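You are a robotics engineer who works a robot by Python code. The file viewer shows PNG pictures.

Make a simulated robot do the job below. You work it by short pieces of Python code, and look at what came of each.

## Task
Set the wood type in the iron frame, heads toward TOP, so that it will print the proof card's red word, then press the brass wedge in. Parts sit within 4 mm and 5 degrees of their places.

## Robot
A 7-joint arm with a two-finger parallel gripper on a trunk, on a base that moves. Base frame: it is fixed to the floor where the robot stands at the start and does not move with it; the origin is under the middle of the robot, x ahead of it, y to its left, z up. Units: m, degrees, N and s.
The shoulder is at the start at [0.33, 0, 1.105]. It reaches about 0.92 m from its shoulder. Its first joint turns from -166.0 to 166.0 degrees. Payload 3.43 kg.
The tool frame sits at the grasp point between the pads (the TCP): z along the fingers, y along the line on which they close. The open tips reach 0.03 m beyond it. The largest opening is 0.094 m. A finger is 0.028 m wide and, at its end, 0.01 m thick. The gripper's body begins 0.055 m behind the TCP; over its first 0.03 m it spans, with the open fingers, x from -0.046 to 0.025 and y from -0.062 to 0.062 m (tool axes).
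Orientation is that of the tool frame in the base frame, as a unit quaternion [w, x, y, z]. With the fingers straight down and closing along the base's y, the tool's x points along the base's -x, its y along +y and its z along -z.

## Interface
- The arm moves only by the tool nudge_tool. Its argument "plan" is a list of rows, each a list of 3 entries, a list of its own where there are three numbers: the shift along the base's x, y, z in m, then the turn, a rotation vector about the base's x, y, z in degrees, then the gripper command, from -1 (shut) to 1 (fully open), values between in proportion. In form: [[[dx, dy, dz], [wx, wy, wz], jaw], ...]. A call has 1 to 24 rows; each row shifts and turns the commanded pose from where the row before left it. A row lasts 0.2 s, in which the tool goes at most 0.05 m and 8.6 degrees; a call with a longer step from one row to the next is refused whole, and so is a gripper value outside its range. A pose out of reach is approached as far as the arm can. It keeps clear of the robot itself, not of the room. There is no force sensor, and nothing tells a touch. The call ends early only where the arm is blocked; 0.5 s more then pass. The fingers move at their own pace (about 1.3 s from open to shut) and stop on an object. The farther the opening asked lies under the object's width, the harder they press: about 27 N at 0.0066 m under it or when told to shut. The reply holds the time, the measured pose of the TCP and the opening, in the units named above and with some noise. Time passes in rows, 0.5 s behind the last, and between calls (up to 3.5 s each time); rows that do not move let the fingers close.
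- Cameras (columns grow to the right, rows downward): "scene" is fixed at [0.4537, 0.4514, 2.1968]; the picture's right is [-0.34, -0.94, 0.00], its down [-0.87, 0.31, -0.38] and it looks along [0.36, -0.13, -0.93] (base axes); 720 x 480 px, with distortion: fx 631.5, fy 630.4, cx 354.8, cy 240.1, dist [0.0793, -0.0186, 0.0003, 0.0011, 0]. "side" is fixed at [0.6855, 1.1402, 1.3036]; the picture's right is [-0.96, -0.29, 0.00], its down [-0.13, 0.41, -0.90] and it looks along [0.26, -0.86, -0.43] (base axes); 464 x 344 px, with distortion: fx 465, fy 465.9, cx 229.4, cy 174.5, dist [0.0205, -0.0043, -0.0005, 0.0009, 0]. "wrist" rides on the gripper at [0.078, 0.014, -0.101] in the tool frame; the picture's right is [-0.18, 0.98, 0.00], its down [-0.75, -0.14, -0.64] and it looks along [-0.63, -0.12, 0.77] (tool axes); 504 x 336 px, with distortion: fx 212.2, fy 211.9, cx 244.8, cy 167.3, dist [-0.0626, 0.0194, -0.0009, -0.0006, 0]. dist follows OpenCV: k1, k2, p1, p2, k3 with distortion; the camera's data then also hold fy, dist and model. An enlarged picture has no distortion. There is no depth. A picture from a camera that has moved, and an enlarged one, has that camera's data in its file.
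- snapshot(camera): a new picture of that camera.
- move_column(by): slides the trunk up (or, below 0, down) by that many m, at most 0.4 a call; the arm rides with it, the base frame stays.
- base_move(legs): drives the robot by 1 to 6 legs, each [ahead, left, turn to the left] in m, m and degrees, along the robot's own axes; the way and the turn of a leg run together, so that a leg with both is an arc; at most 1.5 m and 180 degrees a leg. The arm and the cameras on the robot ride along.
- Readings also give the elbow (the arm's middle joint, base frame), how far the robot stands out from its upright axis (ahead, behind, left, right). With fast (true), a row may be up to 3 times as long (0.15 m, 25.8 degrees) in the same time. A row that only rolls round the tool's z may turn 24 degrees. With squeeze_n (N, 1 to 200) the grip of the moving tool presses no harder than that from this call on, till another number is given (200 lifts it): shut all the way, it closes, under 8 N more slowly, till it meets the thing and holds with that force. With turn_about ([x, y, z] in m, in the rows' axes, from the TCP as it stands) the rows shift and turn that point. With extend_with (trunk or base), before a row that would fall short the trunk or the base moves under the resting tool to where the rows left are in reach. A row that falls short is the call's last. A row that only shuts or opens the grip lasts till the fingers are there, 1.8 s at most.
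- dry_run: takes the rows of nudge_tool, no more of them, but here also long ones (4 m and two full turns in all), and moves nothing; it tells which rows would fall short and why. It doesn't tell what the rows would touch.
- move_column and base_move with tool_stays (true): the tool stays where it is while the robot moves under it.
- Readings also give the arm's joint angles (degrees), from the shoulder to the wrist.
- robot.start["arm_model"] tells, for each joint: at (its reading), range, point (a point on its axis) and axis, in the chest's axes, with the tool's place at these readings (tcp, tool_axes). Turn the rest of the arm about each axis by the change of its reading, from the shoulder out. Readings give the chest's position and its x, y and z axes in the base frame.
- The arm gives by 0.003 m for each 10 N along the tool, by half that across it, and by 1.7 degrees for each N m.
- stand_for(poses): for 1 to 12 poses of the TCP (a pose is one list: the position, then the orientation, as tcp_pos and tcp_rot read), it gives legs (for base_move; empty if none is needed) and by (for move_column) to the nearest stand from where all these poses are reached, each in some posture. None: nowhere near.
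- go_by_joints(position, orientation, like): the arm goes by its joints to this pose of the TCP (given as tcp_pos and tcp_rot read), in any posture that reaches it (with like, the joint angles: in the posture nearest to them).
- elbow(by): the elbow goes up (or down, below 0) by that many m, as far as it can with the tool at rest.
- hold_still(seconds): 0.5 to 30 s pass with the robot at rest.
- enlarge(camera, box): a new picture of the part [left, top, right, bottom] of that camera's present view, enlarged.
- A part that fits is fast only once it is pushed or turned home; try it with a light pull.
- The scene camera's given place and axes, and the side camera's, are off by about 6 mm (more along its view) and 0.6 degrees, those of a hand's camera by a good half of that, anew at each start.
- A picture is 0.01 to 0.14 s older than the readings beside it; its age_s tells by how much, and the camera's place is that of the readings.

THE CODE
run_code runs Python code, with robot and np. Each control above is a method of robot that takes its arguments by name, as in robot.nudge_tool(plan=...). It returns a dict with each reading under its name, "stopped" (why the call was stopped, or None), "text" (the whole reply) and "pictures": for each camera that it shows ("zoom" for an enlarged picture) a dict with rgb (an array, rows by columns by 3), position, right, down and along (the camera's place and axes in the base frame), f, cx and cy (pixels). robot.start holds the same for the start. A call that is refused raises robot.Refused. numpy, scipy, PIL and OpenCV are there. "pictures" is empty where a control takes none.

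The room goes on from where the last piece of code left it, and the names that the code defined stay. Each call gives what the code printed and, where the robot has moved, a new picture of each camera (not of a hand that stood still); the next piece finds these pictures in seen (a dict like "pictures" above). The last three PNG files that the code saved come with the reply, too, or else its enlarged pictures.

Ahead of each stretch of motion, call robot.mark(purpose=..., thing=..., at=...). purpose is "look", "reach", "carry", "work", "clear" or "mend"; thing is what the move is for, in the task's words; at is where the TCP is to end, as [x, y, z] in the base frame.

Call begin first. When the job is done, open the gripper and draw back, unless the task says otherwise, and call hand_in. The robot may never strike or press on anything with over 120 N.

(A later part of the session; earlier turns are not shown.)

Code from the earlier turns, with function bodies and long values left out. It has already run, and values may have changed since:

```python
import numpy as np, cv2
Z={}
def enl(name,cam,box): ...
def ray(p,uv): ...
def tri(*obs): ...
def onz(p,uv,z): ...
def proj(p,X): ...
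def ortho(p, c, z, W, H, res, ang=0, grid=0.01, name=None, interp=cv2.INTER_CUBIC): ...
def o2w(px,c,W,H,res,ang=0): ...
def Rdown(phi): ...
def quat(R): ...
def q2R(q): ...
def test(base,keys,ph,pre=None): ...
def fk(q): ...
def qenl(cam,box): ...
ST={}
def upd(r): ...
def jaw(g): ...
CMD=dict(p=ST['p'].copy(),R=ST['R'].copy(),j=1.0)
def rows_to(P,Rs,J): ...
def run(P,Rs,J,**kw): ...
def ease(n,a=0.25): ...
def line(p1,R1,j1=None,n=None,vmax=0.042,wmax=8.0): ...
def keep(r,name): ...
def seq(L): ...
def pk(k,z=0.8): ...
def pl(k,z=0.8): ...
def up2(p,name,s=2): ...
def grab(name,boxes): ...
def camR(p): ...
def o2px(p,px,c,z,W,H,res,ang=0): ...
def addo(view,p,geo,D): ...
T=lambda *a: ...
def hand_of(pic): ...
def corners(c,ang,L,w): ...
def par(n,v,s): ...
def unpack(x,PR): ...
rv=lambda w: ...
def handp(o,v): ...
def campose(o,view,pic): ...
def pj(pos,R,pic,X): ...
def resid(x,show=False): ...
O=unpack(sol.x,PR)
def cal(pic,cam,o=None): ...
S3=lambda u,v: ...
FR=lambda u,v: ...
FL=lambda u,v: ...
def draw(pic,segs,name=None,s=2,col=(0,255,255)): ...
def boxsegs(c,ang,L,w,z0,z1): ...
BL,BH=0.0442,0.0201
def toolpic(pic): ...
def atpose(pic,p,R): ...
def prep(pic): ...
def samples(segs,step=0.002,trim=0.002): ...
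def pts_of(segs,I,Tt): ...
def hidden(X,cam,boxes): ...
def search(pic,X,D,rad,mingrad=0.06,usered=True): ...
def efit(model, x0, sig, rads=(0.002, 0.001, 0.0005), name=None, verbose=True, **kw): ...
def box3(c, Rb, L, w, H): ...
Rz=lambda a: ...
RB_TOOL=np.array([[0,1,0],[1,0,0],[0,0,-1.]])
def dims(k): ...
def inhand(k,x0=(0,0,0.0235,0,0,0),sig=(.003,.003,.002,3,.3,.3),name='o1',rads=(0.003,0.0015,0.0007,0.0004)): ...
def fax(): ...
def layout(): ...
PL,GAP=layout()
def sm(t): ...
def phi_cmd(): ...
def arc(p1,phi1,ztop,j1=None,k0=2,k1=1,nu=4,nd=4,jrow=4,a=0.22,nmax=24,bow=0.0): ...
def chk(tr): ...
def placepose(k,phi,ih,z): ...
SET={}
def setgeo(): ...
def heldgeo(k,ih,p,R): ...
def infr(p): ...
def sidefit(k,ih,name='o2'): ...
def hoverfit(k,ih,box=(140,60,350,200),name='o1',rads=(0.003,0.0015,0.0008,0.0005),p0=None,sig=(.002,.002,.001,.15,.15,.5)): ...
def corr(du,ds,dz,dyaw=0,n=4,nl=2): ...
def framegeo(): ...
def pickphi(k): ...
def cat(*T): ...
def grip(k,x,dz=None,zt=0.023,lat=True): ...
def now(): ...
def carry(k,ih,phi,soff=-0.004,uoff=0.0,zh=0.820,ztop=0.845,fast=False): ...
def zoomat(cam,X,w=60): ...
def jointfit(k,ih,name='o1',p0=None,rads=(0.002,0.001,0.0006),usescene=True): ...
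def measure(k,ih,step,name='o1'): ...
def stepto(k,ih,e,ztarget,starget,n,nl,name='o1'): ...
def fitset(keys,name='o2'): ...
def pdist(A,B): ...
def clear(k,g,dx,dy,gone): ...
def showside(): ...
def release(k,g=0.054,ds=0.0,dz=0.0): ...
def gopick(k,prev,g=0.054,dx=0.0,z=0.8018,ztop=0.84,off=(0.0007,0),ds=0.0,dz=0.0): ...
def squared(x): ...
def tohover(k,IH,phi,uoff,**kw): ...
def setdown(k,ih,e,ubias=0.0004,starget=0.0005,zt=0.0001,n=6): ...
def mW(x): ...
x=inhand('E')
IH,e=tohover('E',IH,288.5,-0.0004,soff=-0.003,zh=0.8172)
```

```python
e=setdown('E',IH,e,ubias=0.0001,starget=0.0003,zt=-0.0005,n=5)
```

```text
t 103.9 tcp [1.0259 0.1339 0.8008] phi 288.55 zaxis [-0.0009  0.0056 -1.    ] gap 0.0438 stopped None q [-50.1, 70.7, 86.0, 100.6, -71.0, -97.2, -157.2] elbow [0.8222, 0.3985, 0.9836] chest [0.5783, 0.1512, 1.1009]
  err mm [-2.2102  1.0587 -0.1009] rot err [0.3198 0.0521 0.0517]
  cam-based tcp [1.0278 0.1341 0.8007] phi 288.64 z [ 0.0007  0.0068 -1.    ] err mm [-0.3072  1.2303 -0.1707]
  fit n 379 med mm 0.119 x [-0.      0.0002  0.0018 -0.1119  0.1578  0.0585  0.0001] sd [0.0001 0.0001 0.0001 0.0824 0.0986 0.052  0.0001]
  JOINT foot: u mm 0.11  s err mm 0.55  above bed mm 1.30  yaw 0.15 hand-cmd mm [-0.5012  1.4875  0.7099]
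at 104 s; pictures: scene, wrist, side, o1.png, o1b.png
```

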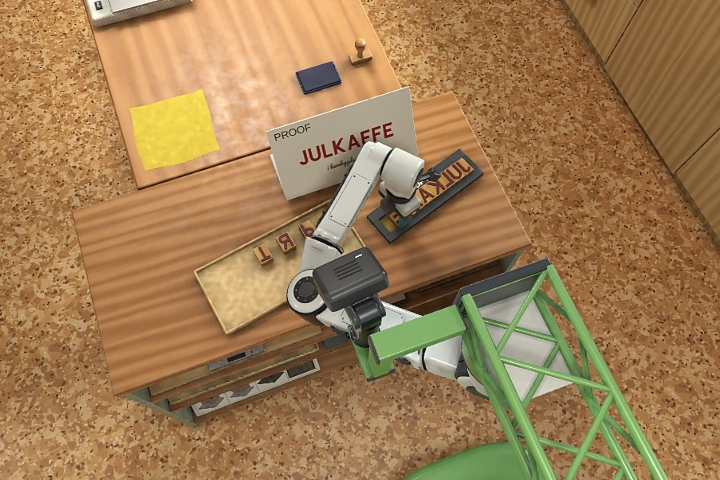

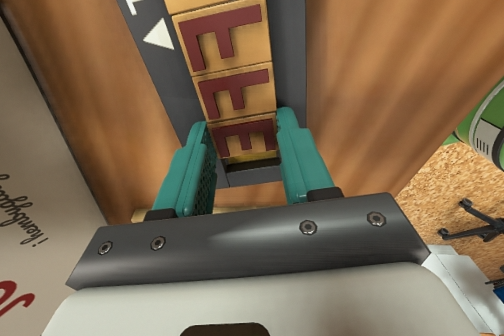

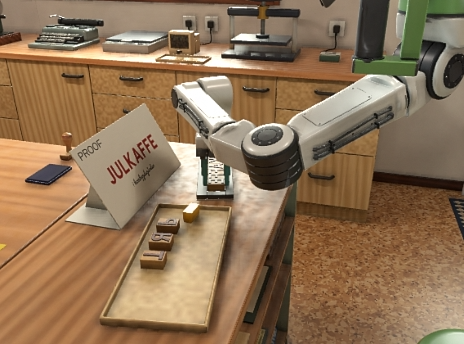

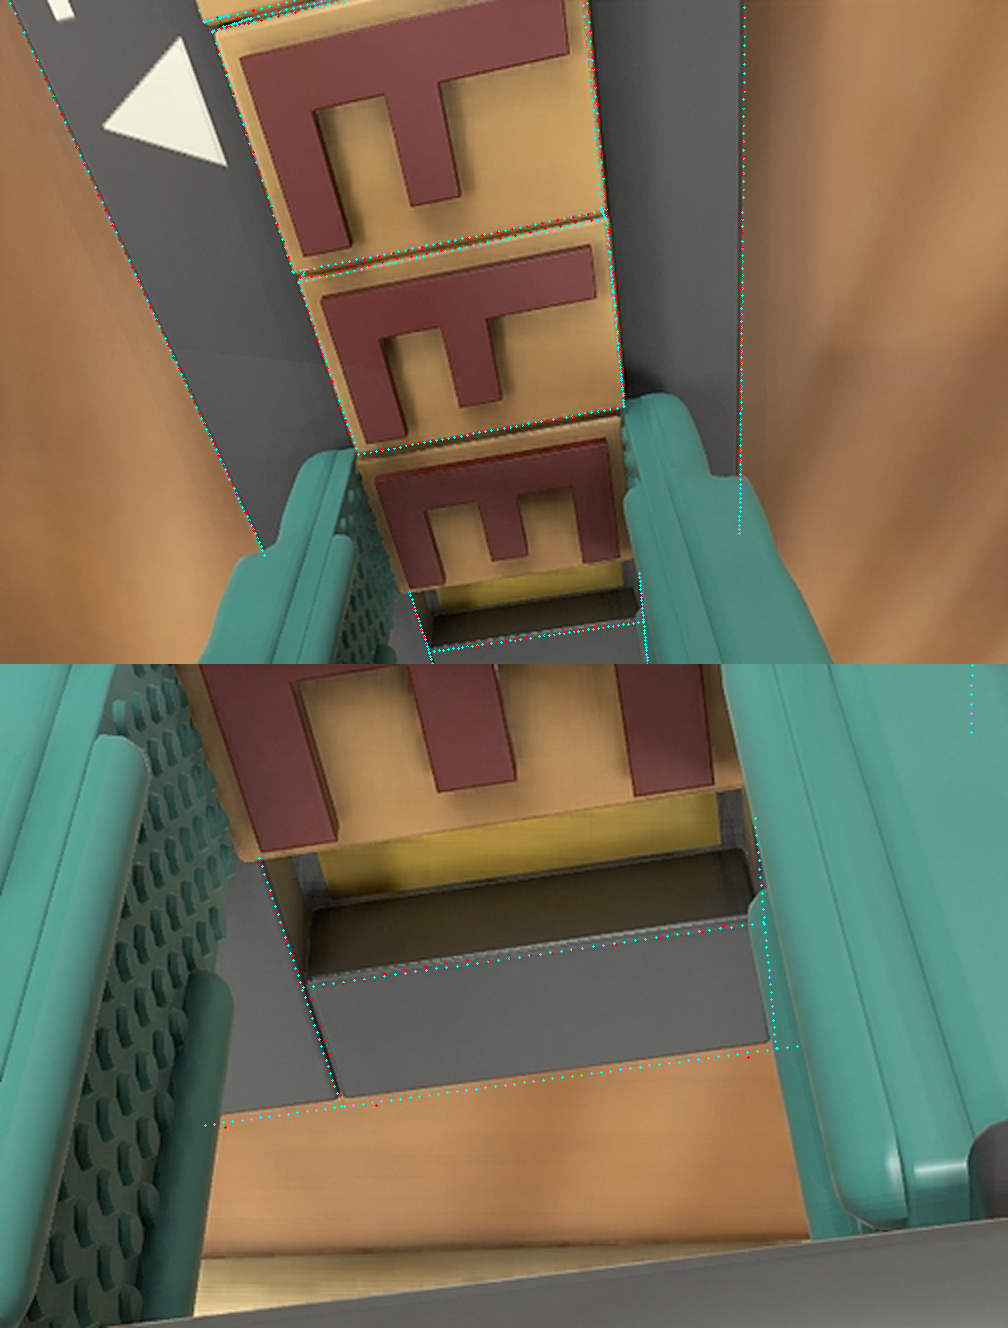

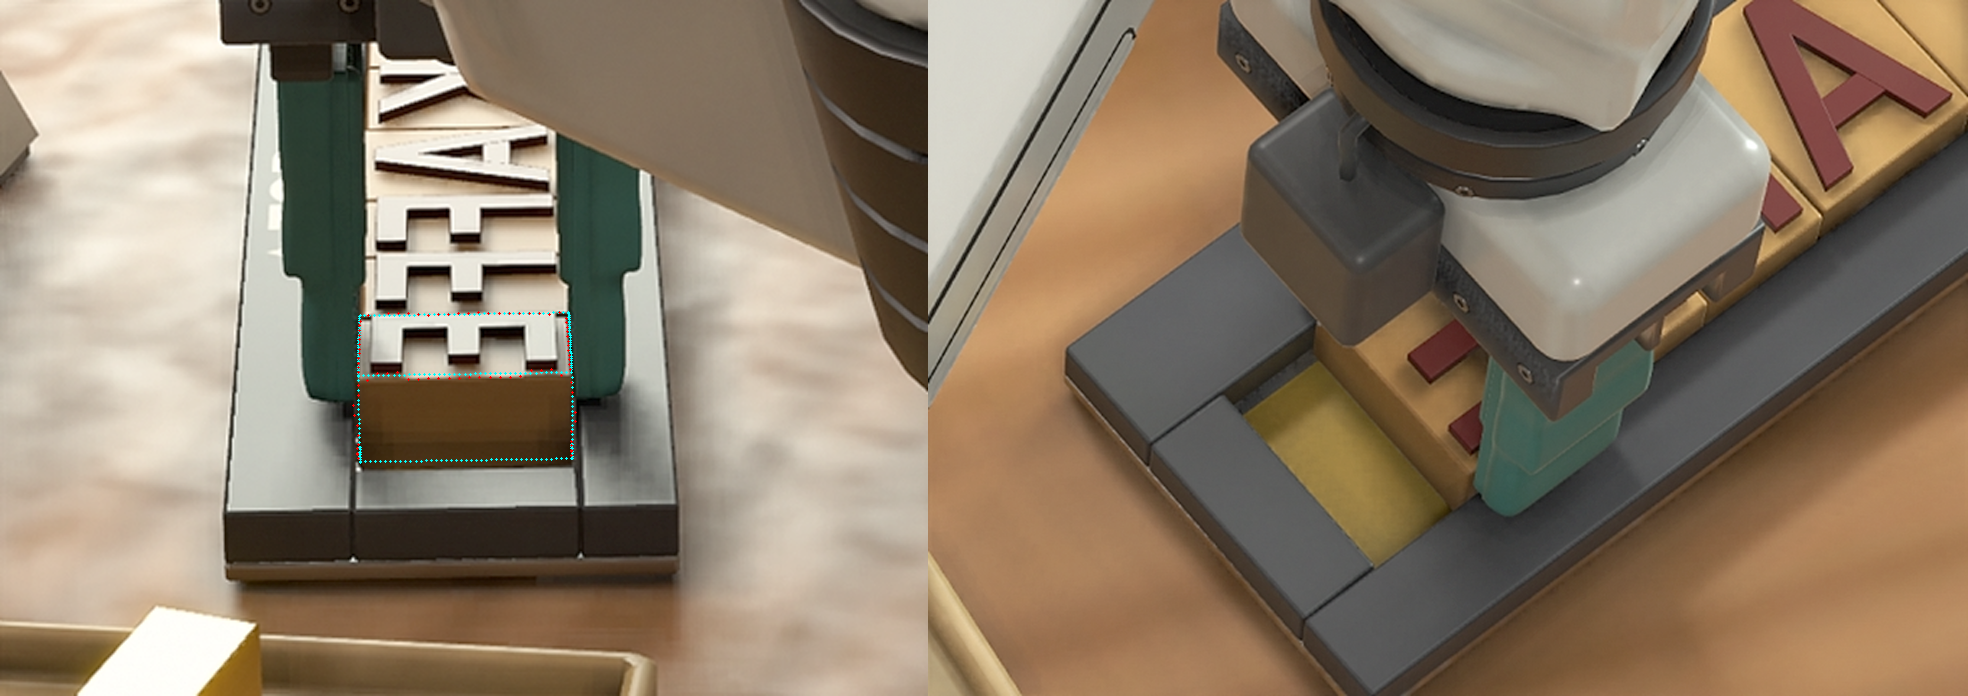

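```python
SET['E']=(e[0],PL['E']+e[1],0.0)
O['W'][:3]=[1.0353,0.2884,87.3]
r=gopick('W','E',dx=0.004,z=0.8048,ztop=0.842,off=(0.0008,-0.001))
x=inhand('W',x0=(-0.004,0,0.0205,0,0,0))
fitset(['A','F1','F2','E'])
```

```text
t 104.7 tcp [1.0268 0.1329 0.7998] phi 288.55 zaxis [-0.0025  0.0067 -1.    ] gap 0.0538 stopped None q [-50.1, 70.6, 86.1, 100.5, -70.9, -97.1, -157.2] elbow [0.8213, 0.3965, 0.9822] chest [0.5791, 0.1512, 1.1008]
  err mm [-1.3102  0.0587 -1.1009] rot err [0.3868 0.1451 0.0517]
22 rows; max step 0.014541809892158445 7.920227920227975 every row is in reach
t 109.5 tcp [1.0318 0.2886 0.8037] phi 177.36 zaxis [ 0.002 -0.    -1.   ] gap 0.0538 stopped None q [-66.7, 78.5, 92.2, 95.1, -78.0, -88.5, -26.2] elbow [0.7463, 0.4723, 1.0282] chest [0.5788, 0.1526, 1.102]
  err mm [-0.3044  1.0116 -1.1   ] rot err [-0.0027 -0.1145  0.0649]
  cam-based tcp [1.0332 0.2884 0.8038] phi 177.41 z [-0.0007 -0.0004 -1.    ] err mm [ 1.1141  0.8603 -1.0458]
  fit n 88 med mm 0.135 x [-0.0047  0.0001  0.0224  0.9161 -0.0442  0.2667] sd [0.0002 0.0001 0.0004 0.3483 0.2734 0.2396]
   J u 0.05  s err 0.76  yaw -0.35
   U u -0.06  s err 0.20  yaw 0.23
   L u 0.07  s err 0.15  yaw 0.27
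   K u 0.25  s err 0.66  yaw -0.90
   A u 0.82  s err 1.21  yaw 0.08
   F1 u 0.21  s err 1.04  yaw 0.03
   F2 u -0.13  s err 0.88  yaw 0.20
   E u 0.38  s err -0.32  yaw 0.62
at 109 s; pictures: scene, wrist, side, o1.png, o2.png
```

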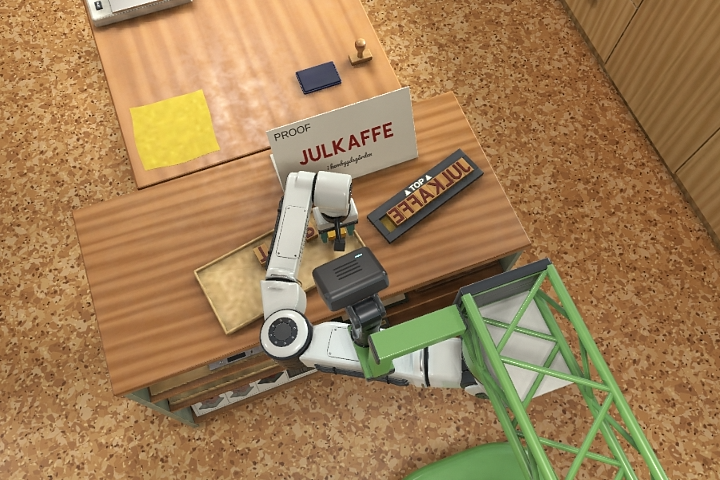

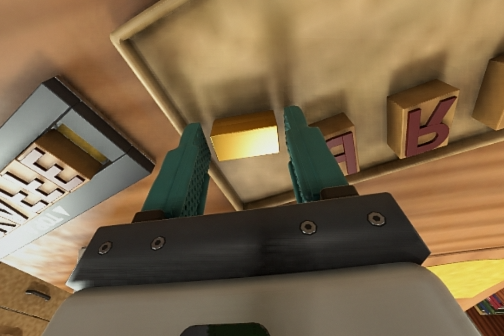

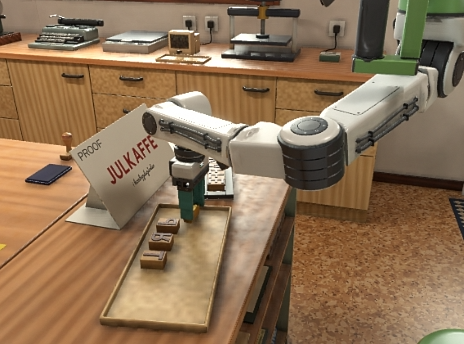

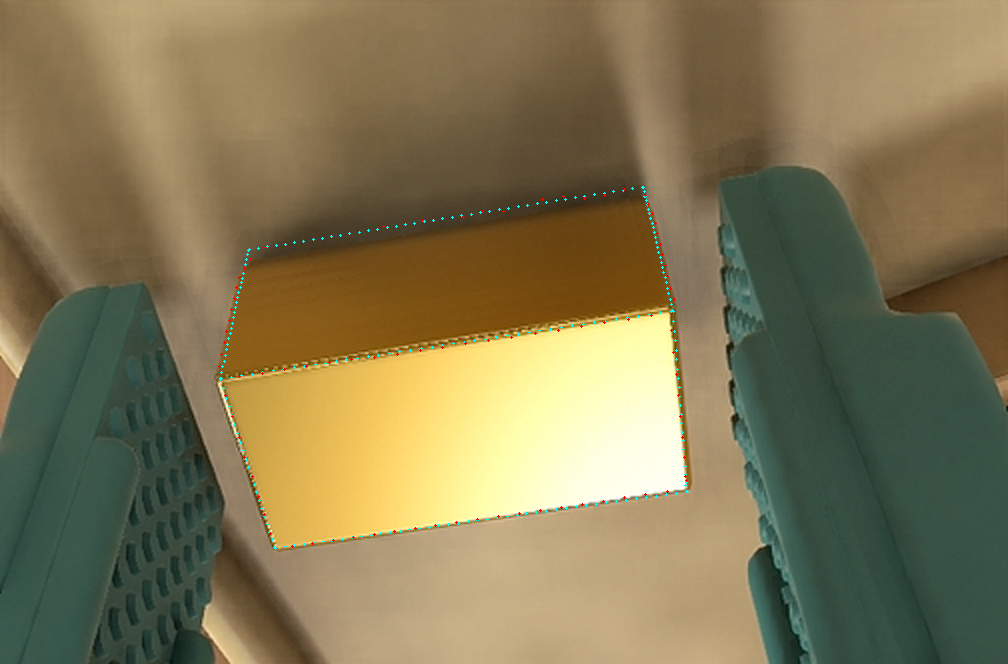

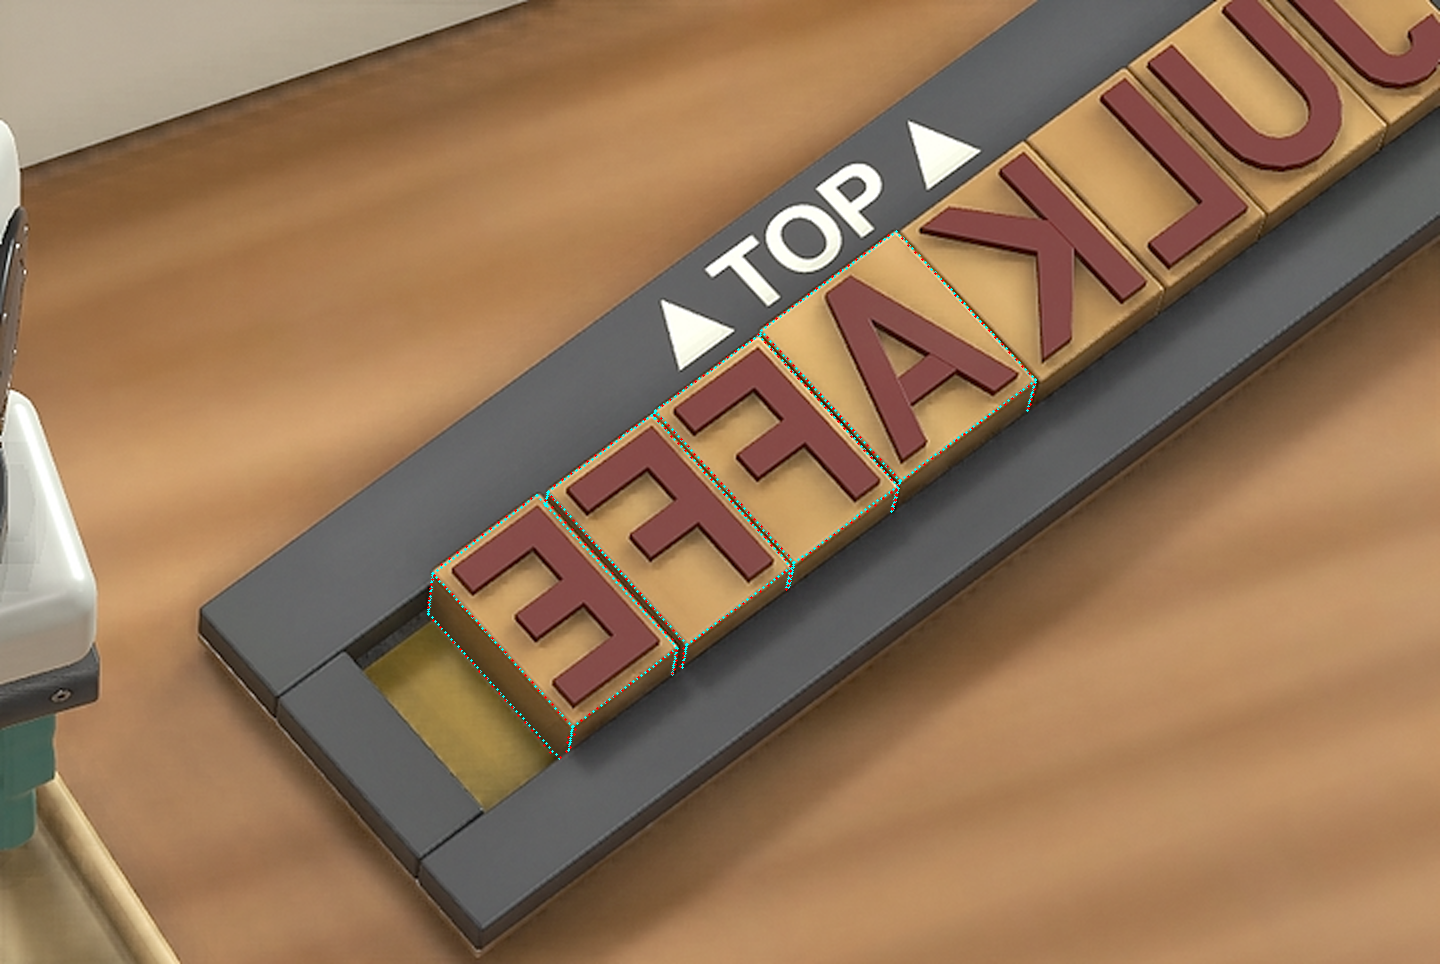

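```python
p=CMD['p']+[0,0,-0.001]
r=run([p,p],[CMD['R']]*2,[CMD['j'],jaw(0.035)]);now()
LW=ST['gap']+0.0002
def wedgegeo(c,Rb,L=0.043,w=0.021,H=0.026,ch=0.004,cw=0.0015):
    S,bx=box3(c,Rb,L,w,H-ch);return S,(c-Rb[:,2]*H/2,Rb,np.array([L,w,H])/2-0.00015)
pic=prep(toolpic(qenl('wrist',[190,95,310,175])));Z['wg']=pic
def mW(x):
    S,bx=box3(x[:3],RB_TOOL,x[3],x[4],x[5]);return [(pic,S,[bx])]
xw=efit(mW,[-0.0042,0.0002,0.0205,LW,0.021,0.023],[.002,.001,.002,.0002,.0005,.004],(0.002,0.001,0.0005),'o1',usered=False)
Z['ws']=qenl('side',[165,185,225,230]);up2(Z['ws'],'o2')
```

```text
t 110.3 tcp [1.031  0.289  0.8024] phi 177.36 zaxis [ 0.002 -0.    -1.   ] gap 0.0438 stopped None q [-66.7, 78.4, 92.2, 95.0, -78.0, -88.4, -26.1] elbow [0.7463, 0.4717, 1.0254] chest [0.5788, 0.1526, 1.102]
  err mm [-1.1044  1.4116 -1.4   ] rot err [-0.0027 -0.1145  0.0649]
  cam-based tcp [1.0327 0.2894 0.8031] phi 177.40 z [-0.0004  0.0004 -1.    ] err mm [ 0.6362  1.83   -0.741 ]
  fit n 84 med mm 0.065 x [-0.0043 -0.0001  0.0205  0.044   0.0208  0.0236] sd [0.0004 0.0001 0.0006 0.0002 0.0002 0.0003]
at 110 s; pictures: scene, wrist, side, o1.png, o2.png
```

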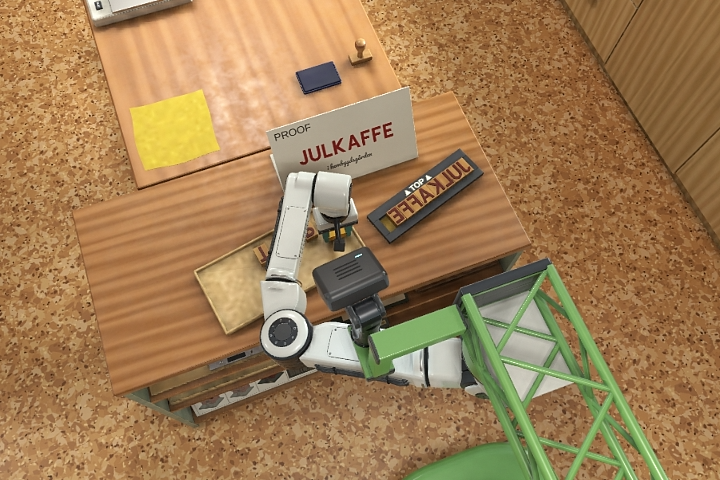

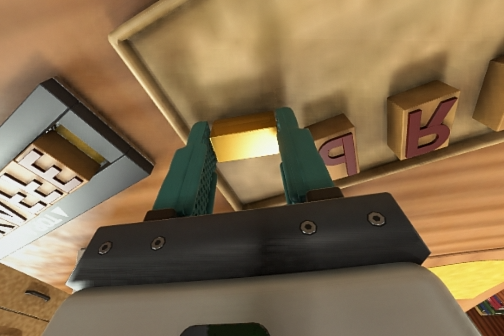

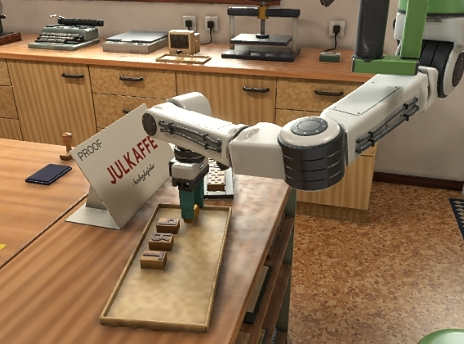

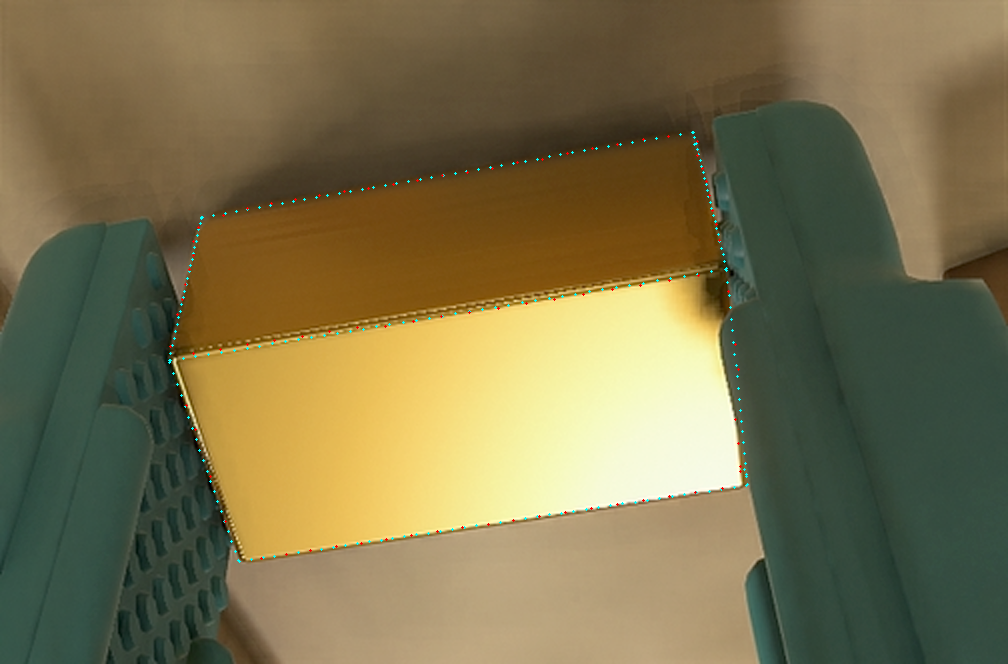

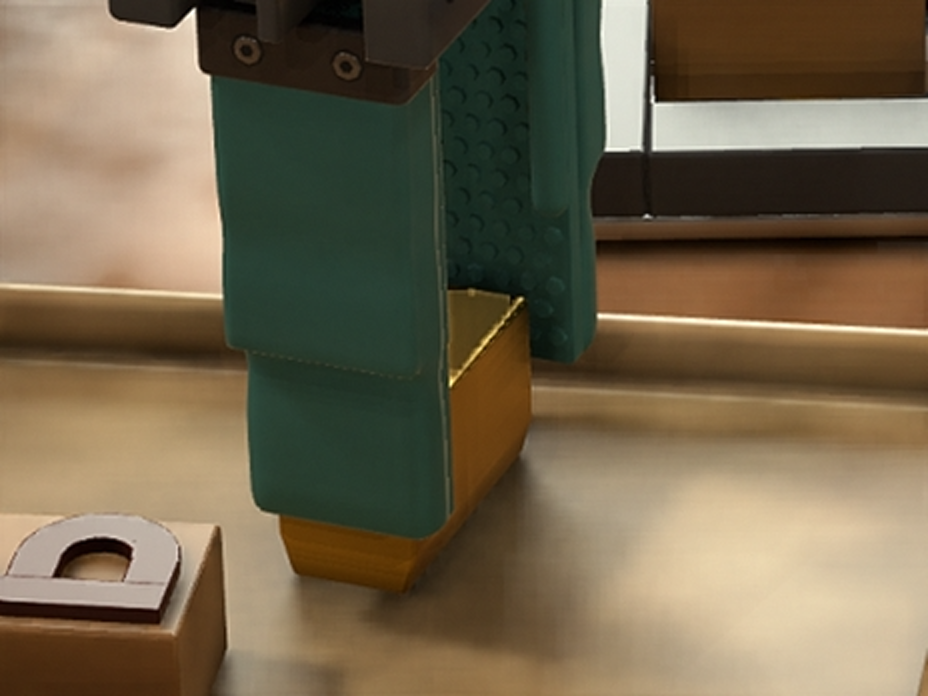

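```python
def dims(k): return (0.044,0.021,0.026) if k=='W' else (BL,O[k][3],BH)
_hg=heldgeo
def wedgegeo(c,Rb):
    S,bx=box3(c,Rb,0.044,0.021,0.020);S2,b2=box3(c-Rb[:,2]*0.020,Rb,0.044,0.017,0.006)
    return S[0::3]+S[2::3]+S2[1::3],bx,b2
def heldgeo(k,ih,p,R):
    if k!='W': return _hg(k,ih,p,R)
    Rb=R@rv(np.radians([ih[4],ih[5],0]))@Rz(ih[3])@RB_TOOL;c=p+R@ih[:3]
    S,bx,b2=wedgegeo(c,Rb);return S,(c-Rb[:,2]*0.013,Rb,np.array([0.044,0.021,0.026])/2-0.00015)
def inhandW(x0,name='o3'):
    pic=prep(toolpic(qenl('wrist',[190,95,310,175])))
    def m(x):
        S,bx,b2=wedgegeo(x[:3],rv(np.radians([0,x[3],0]))@RB_TOOL);return [(pic,S,[bx,b2])]
    x=efit(m,[*x0[:3],x0[5]],[.001,.0005,.002,.3],(0.002,0.001,0.0005),name,usered=False);return np.array([*x[:3],0,0,x[3]])
IH=inhandW([-0.0043,0.0001,0.0205,0,0,0])
r=carry('W',IH,108.5,soff=0.0008,uoff=-0.0002,zh=0.823,ztop=0.846)
x=inhandW(IH);print('slip',(x-IH)*1e3);IH=(IH+x)/2
e=jointfit('W',IH,p0=(ST['pm']+CMD['p']+[0.0,0.001,-0.001])/2,rads=(0.003,0.002,0.001,0.0006));showside()
```

```text
fit n 80 med mm 0.108 x [-0.0041 -0.0001  0.0203  0.364 ] sd [0.0002 0.0001 0.0003 0.2428]
15 0.015042915957093748 8.018648018648054 every row is in reach
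t 113.7 tcp [1.0168 0.1636 0.8214] phi 108.71 zaxis [ 0.  0. -1.] gap 0.0436 stopped None q [-54.4, 81.5, 93.3, 103.2, -80.6, -88.5, 22.1] elbow [0.8155, 0.4294, 1.047] chest [0.5791, 0.152, 1.1009]
  err mm [-1.0977  1.8214 -1.6   ] rot err [0.     0.     0.2116]
  cam-based tcp [1.0174 0.1592 0.8226] phi 108.83 z [-0.0017 -0.0002 -1.    ] err mm [-0.5393 -2.5374 -0.408 ]
  fit n 64 med mm 0.088 x [-0.0028  0.0007  0.0182  0.8333] sd [0.0003 0.0002 0.0004 0.2406]
slip [  1.2804   0.777   -2.1196   0.       0.     469.3388]
  fit n 470 med mm 0.120 x [-0.0003 -0.0005  0.0002  0.2622 -0.1302  0.2482 -0.0001] sd [0.0001 0.0001 0.0001 0.0576 0.0985 0.0481 0.0001]
  JOINT foot: u mm -0.42  s err mm -0.35  above bed mm 19.97  yaw 0.52 hand-cmd mm [-0.7476 -0.183  -0.7738]
at 114 s; pictures: scene, wrist, side, o3.png, o1.png, o1b.png
```

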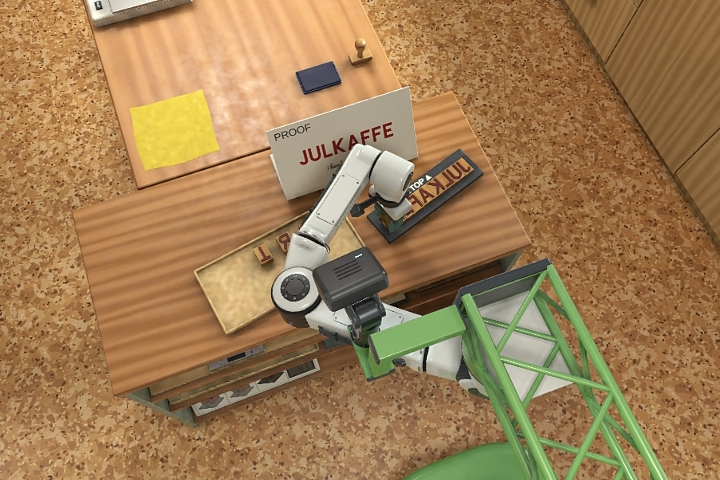

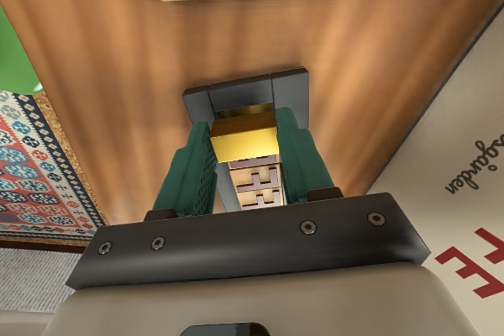

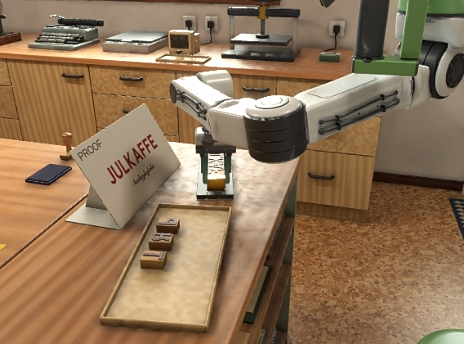

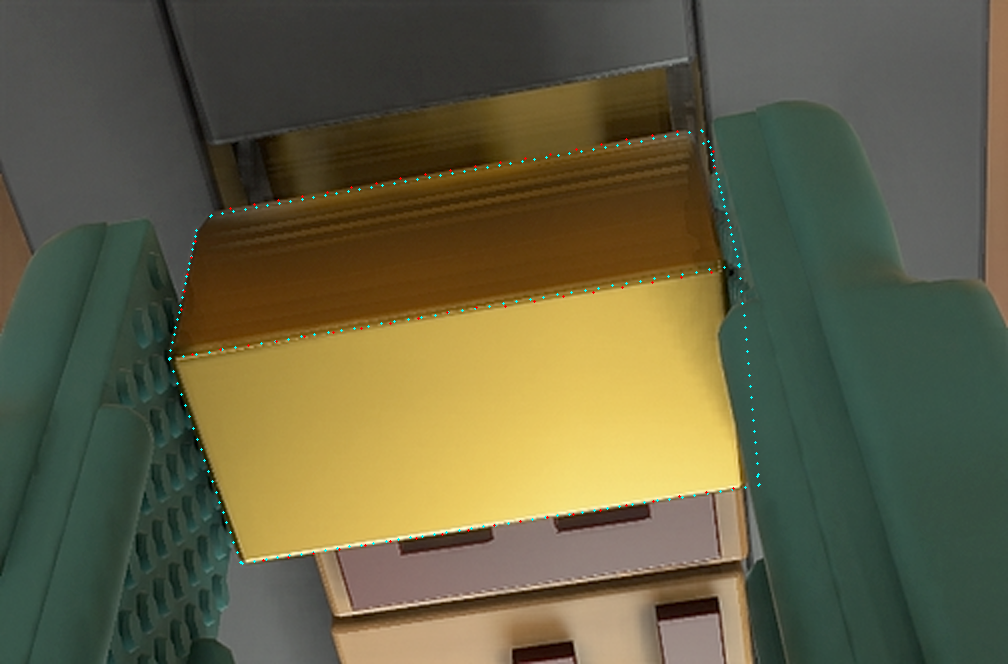

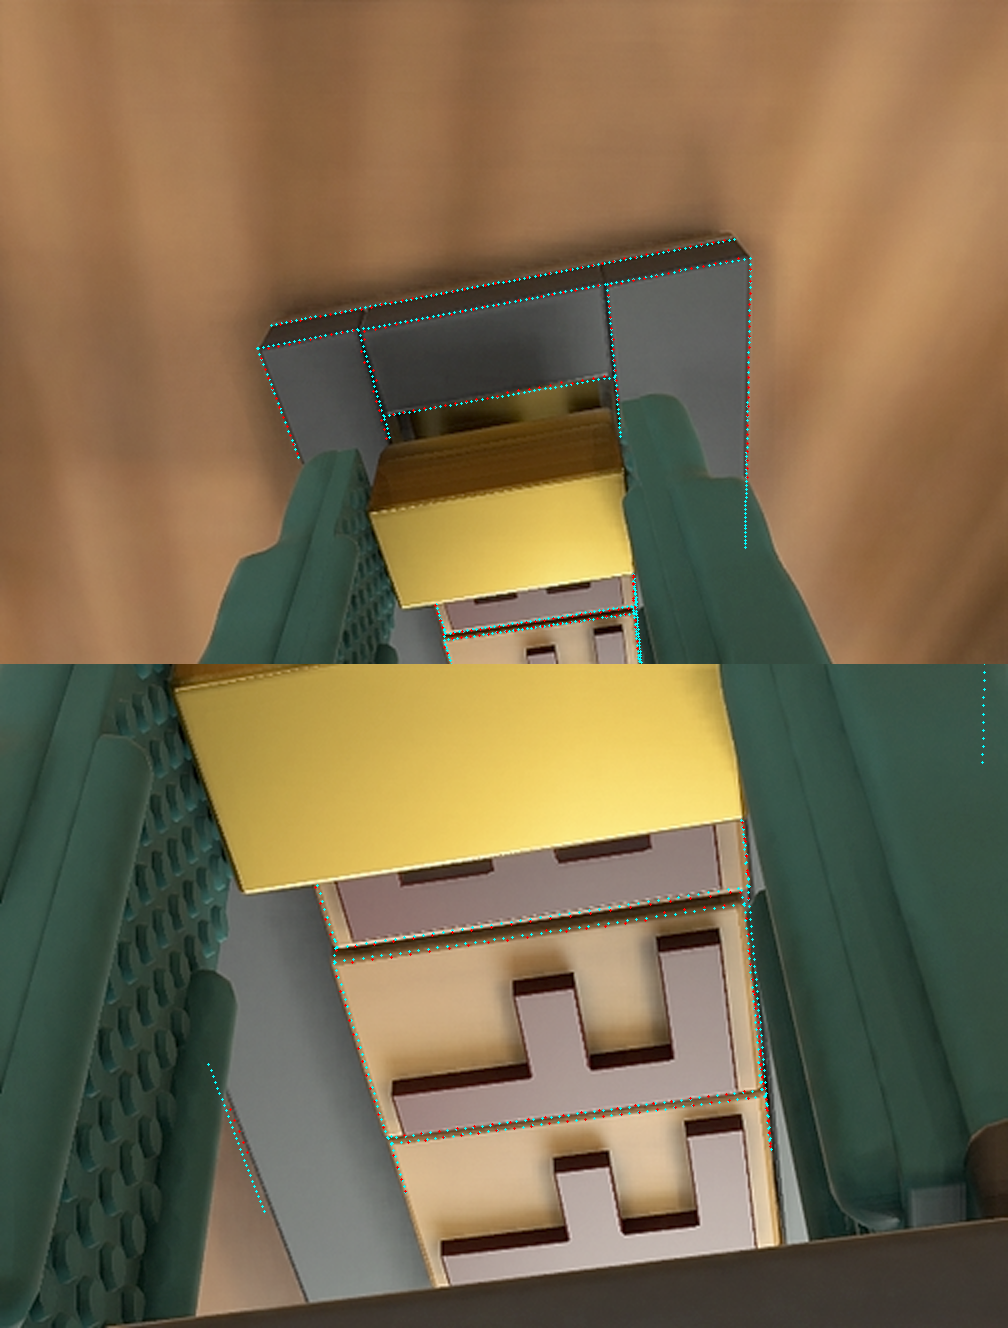

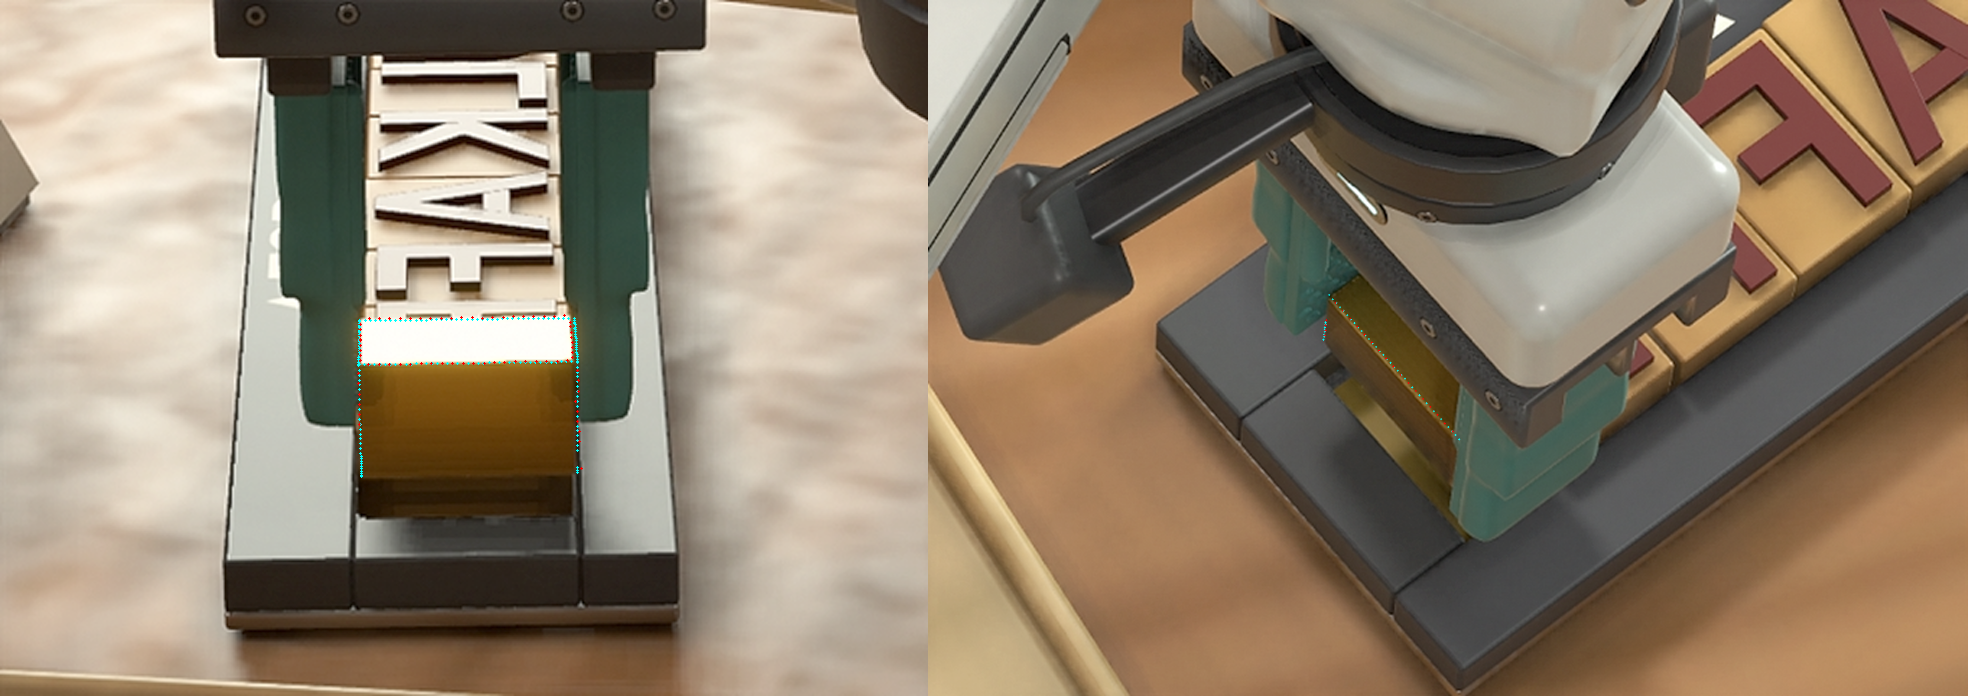

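```python
IH=np.array([-0.0039,0.0001,0.0198,0,0,0.3])
e2=e.copy();e2[1]=-0.0001;e2[2]=0.0195;e2[3]=0
e=setdown('W',IH,e2,ubias=0.0,starget=-0.0001,zt=0.003,n=5)
x=inhandW(IH)
```

```text
t 115.0 tcp [1.0154 0.1621 0.8053] phi 108.71 zaxis [ 0.  0. -1.] gap 0.0436 stopped None q [-54.3, 79.8, 95.1, 102.4, -78.6, -86.9, 22.4] elbow [0.8134, 0.4293, 1.0419] chest [0.5785, 0.1532, 1.1056]
  err mm [-2.9001  0.1868 -1.2   ] rot err [0.     0.     0.2116]
  cam-based tcp [1.018  0.1598 0.8061] phi 108.79 z [-0.002   0.0012 -1.    ] err mm [-0.3327 -2.1397 -0.4211]
  fit n 339 med mm 0.154 x [ 0.0001  0.0002  0.0008 -0.073   0.103   0.0307  0.    ] sd [0.0001 0.0001 0.0001 0.1105 0.1211 0.0648 0.0001]
  JOINT foot: u mm -0.32  s err mm 0.30  above bed mm 3.69  yaw 0.28 hand-cmd mm [-0.6462 -0.0106 -0.0054]
  fit n 70 med mm 0.094 x [-0.0047 -0.0003  0.0208 -0.1315] sd [0.0002 0.0001 0.0004 0.2156]
at 115 s; pictures: scene, wrist, side, o1.png, o1b.png, o3.png
```

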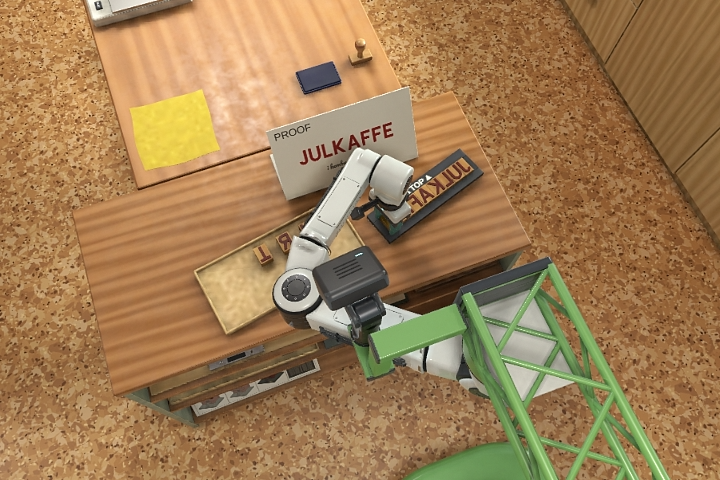

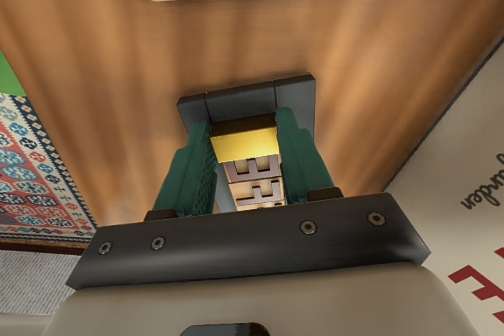

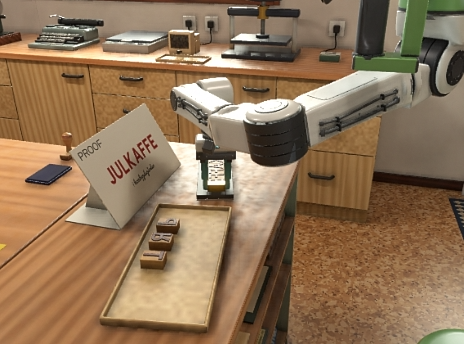

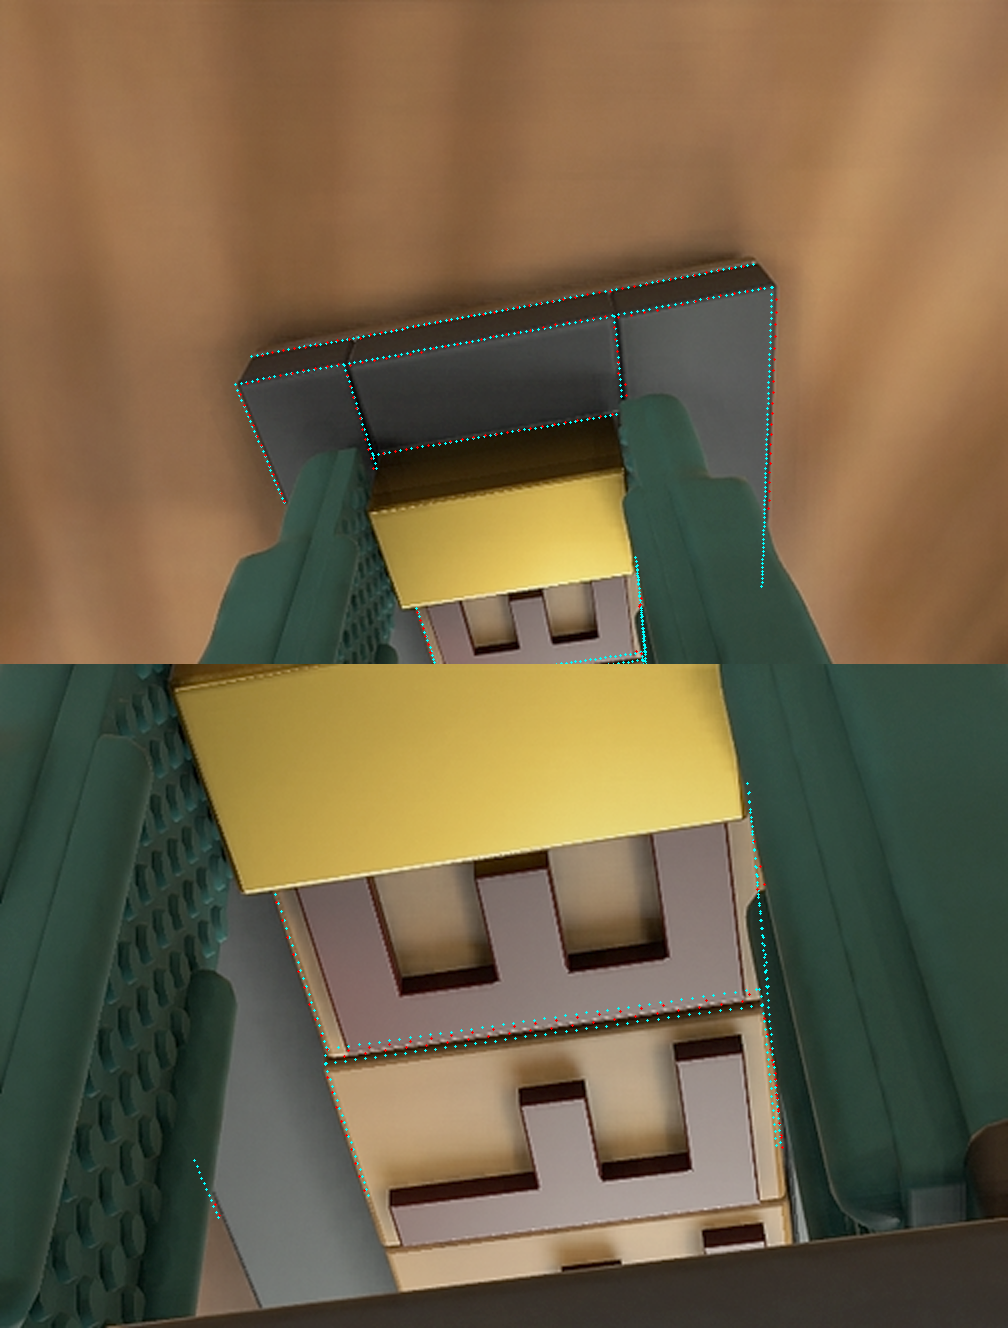

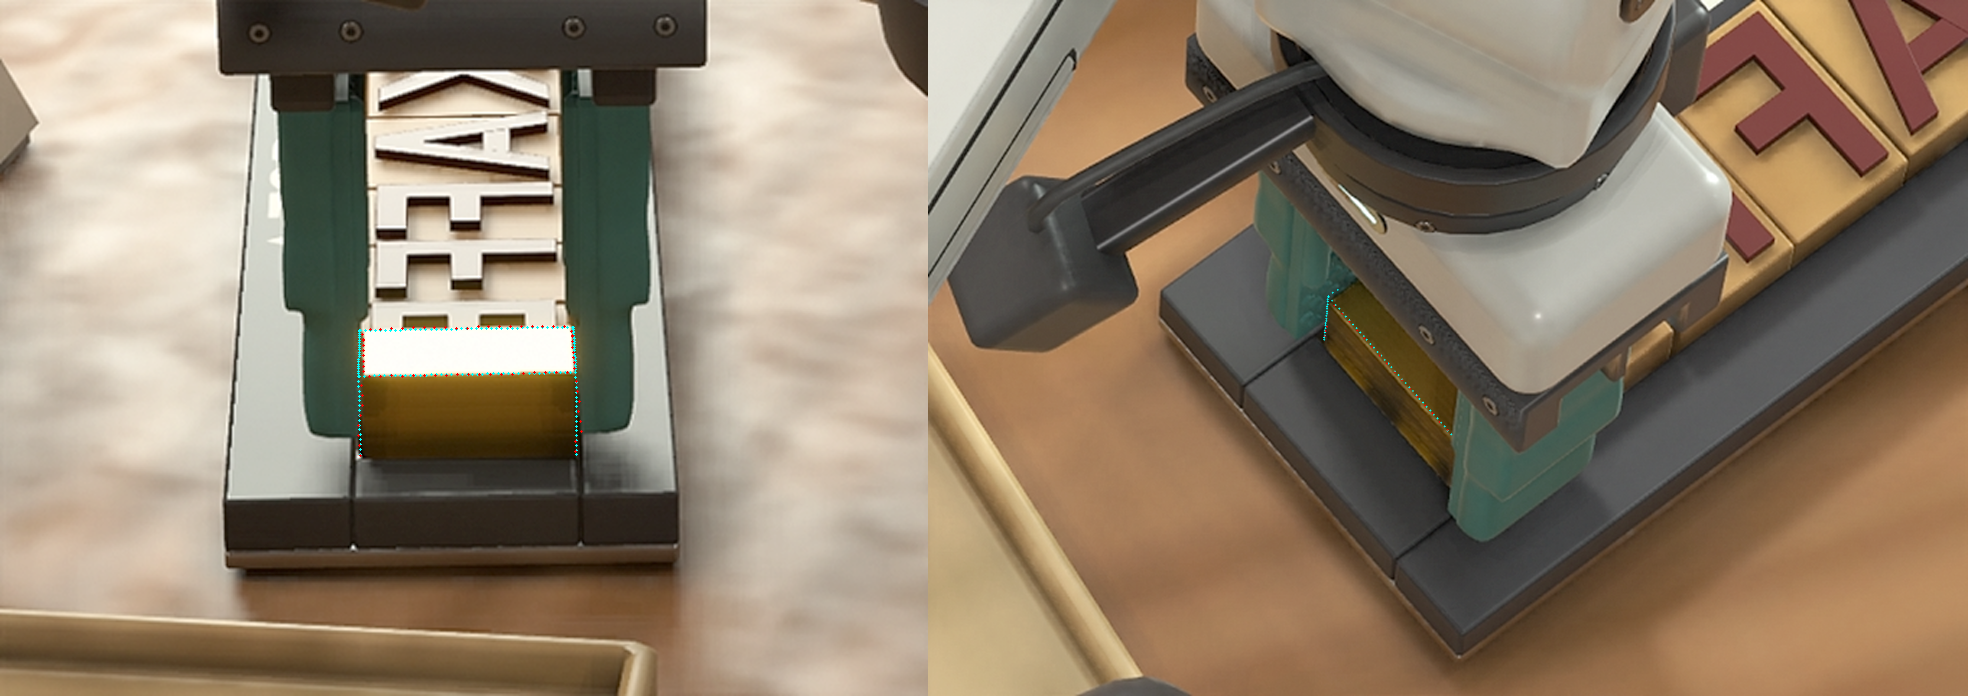

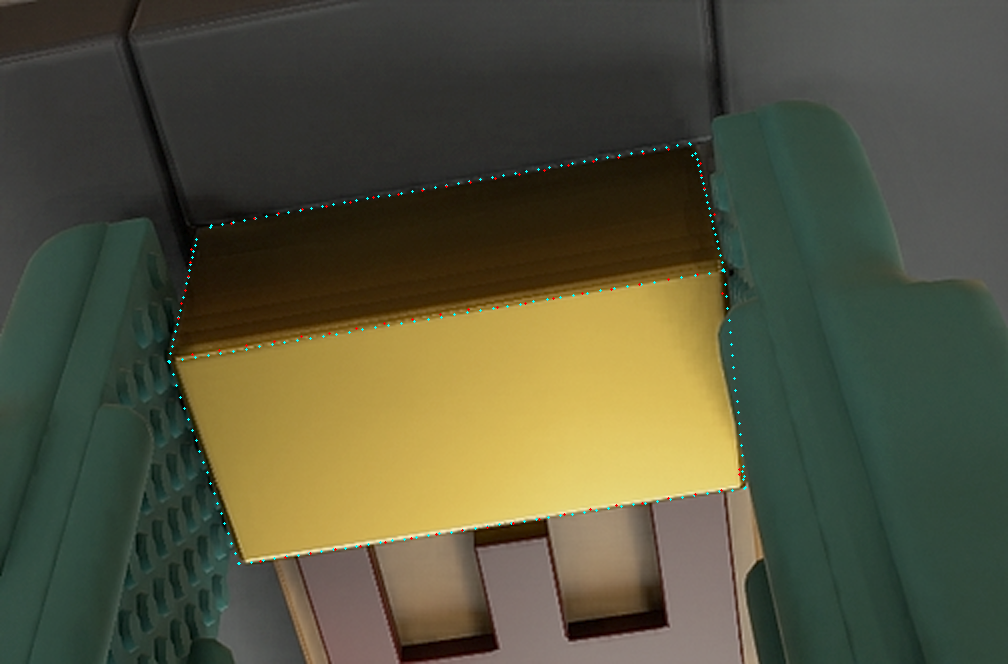

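```python
robot.mark(purpose='work',thing='brass wedge',at=[float(v) for v in CMD['p']-[0,0,0.0037]])
Z0=CMD['p'].copy();pv0=ST['pv'].copy()
t=corr(0.0002,-0.0002,-0.011,n=5)
r=run(*t);now();print(r['text'])
e=jointfit('W',IH,p0=pv0+[0,0,-0.0035]);showside()
x=inhandW(IH)
```

```text
t 116.2 tcp [1.0181 0.1629 0.803 ] phi 108.71 zaxis [ 0.  0. -1.] gap 0.0436 stopped None q [-54.3, 79.5, 95.2, 102.0, -78.2, -86.8, 22.8] elbow [0.8123, 0.4238, 1.0373] chest [0.5782, 0.1533, 1.1063]
  err mm [-0.3263  0.7337  7.5   ] rot err [0.     0.     0.2116]
  cam-based tcp [1.0184 0.1614 0.8028] phi 108.82 z [-0.0008 -0.0004 -1.    ] err mm [ 0.0055 -0.7539  7.3228]
time: 116.2
tcp_pos: [1.0181, 0.1629, 0.803]
tcp_rot: [0.0, 0.583, 0.813, 0.0]
finger_gap: 0.0436
joint angles: [-54.3, 79.5, 95.2, 102.0, -78.2, -86.8, 22.8]
elbow: [0.8123, 0.4238, 1.0373]
joints allow a turn about the tool's z of: [90.0, -210.0]
trunk travel left (down, up): [-0.299, 0.311]
robot x, y, heading: [0.238, 0.1555, -0.1]
stands out: [0.874, 0.44, 0.349, 0.318]
chest position: [0.5782, 0.1533, 1.1063]
chest axes: [[1.0, -0.0002, -0.0087], [0.0002, 1.0, -0.0001], [0.0087, 0.0001, 1.0]]
  fit n 340 med mm 0.137 x [ 0.0001  0.0001  0.0004  0.0864 -0.0904  0.2714 -0.    ] sd [0.0001 0.0001 0.0001 0.099  0.1205 0.0758 0.0001]
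  JOINT foot: u mm -0.01  s err mm 0.20  above bed mm 0.61  yaw 0.54 hand-cmd mm [-0.7039 -0.1727  7.9115]
  fit n 75 med mm 0.113 x [-0.005  -0.0005  0.0211 -0.1206] sd [0.0003 0.0001 0.0004 0.249 ]
at 116 s; pictures: scene, wrist, side, o1.png, o1b.png, o3.png
```

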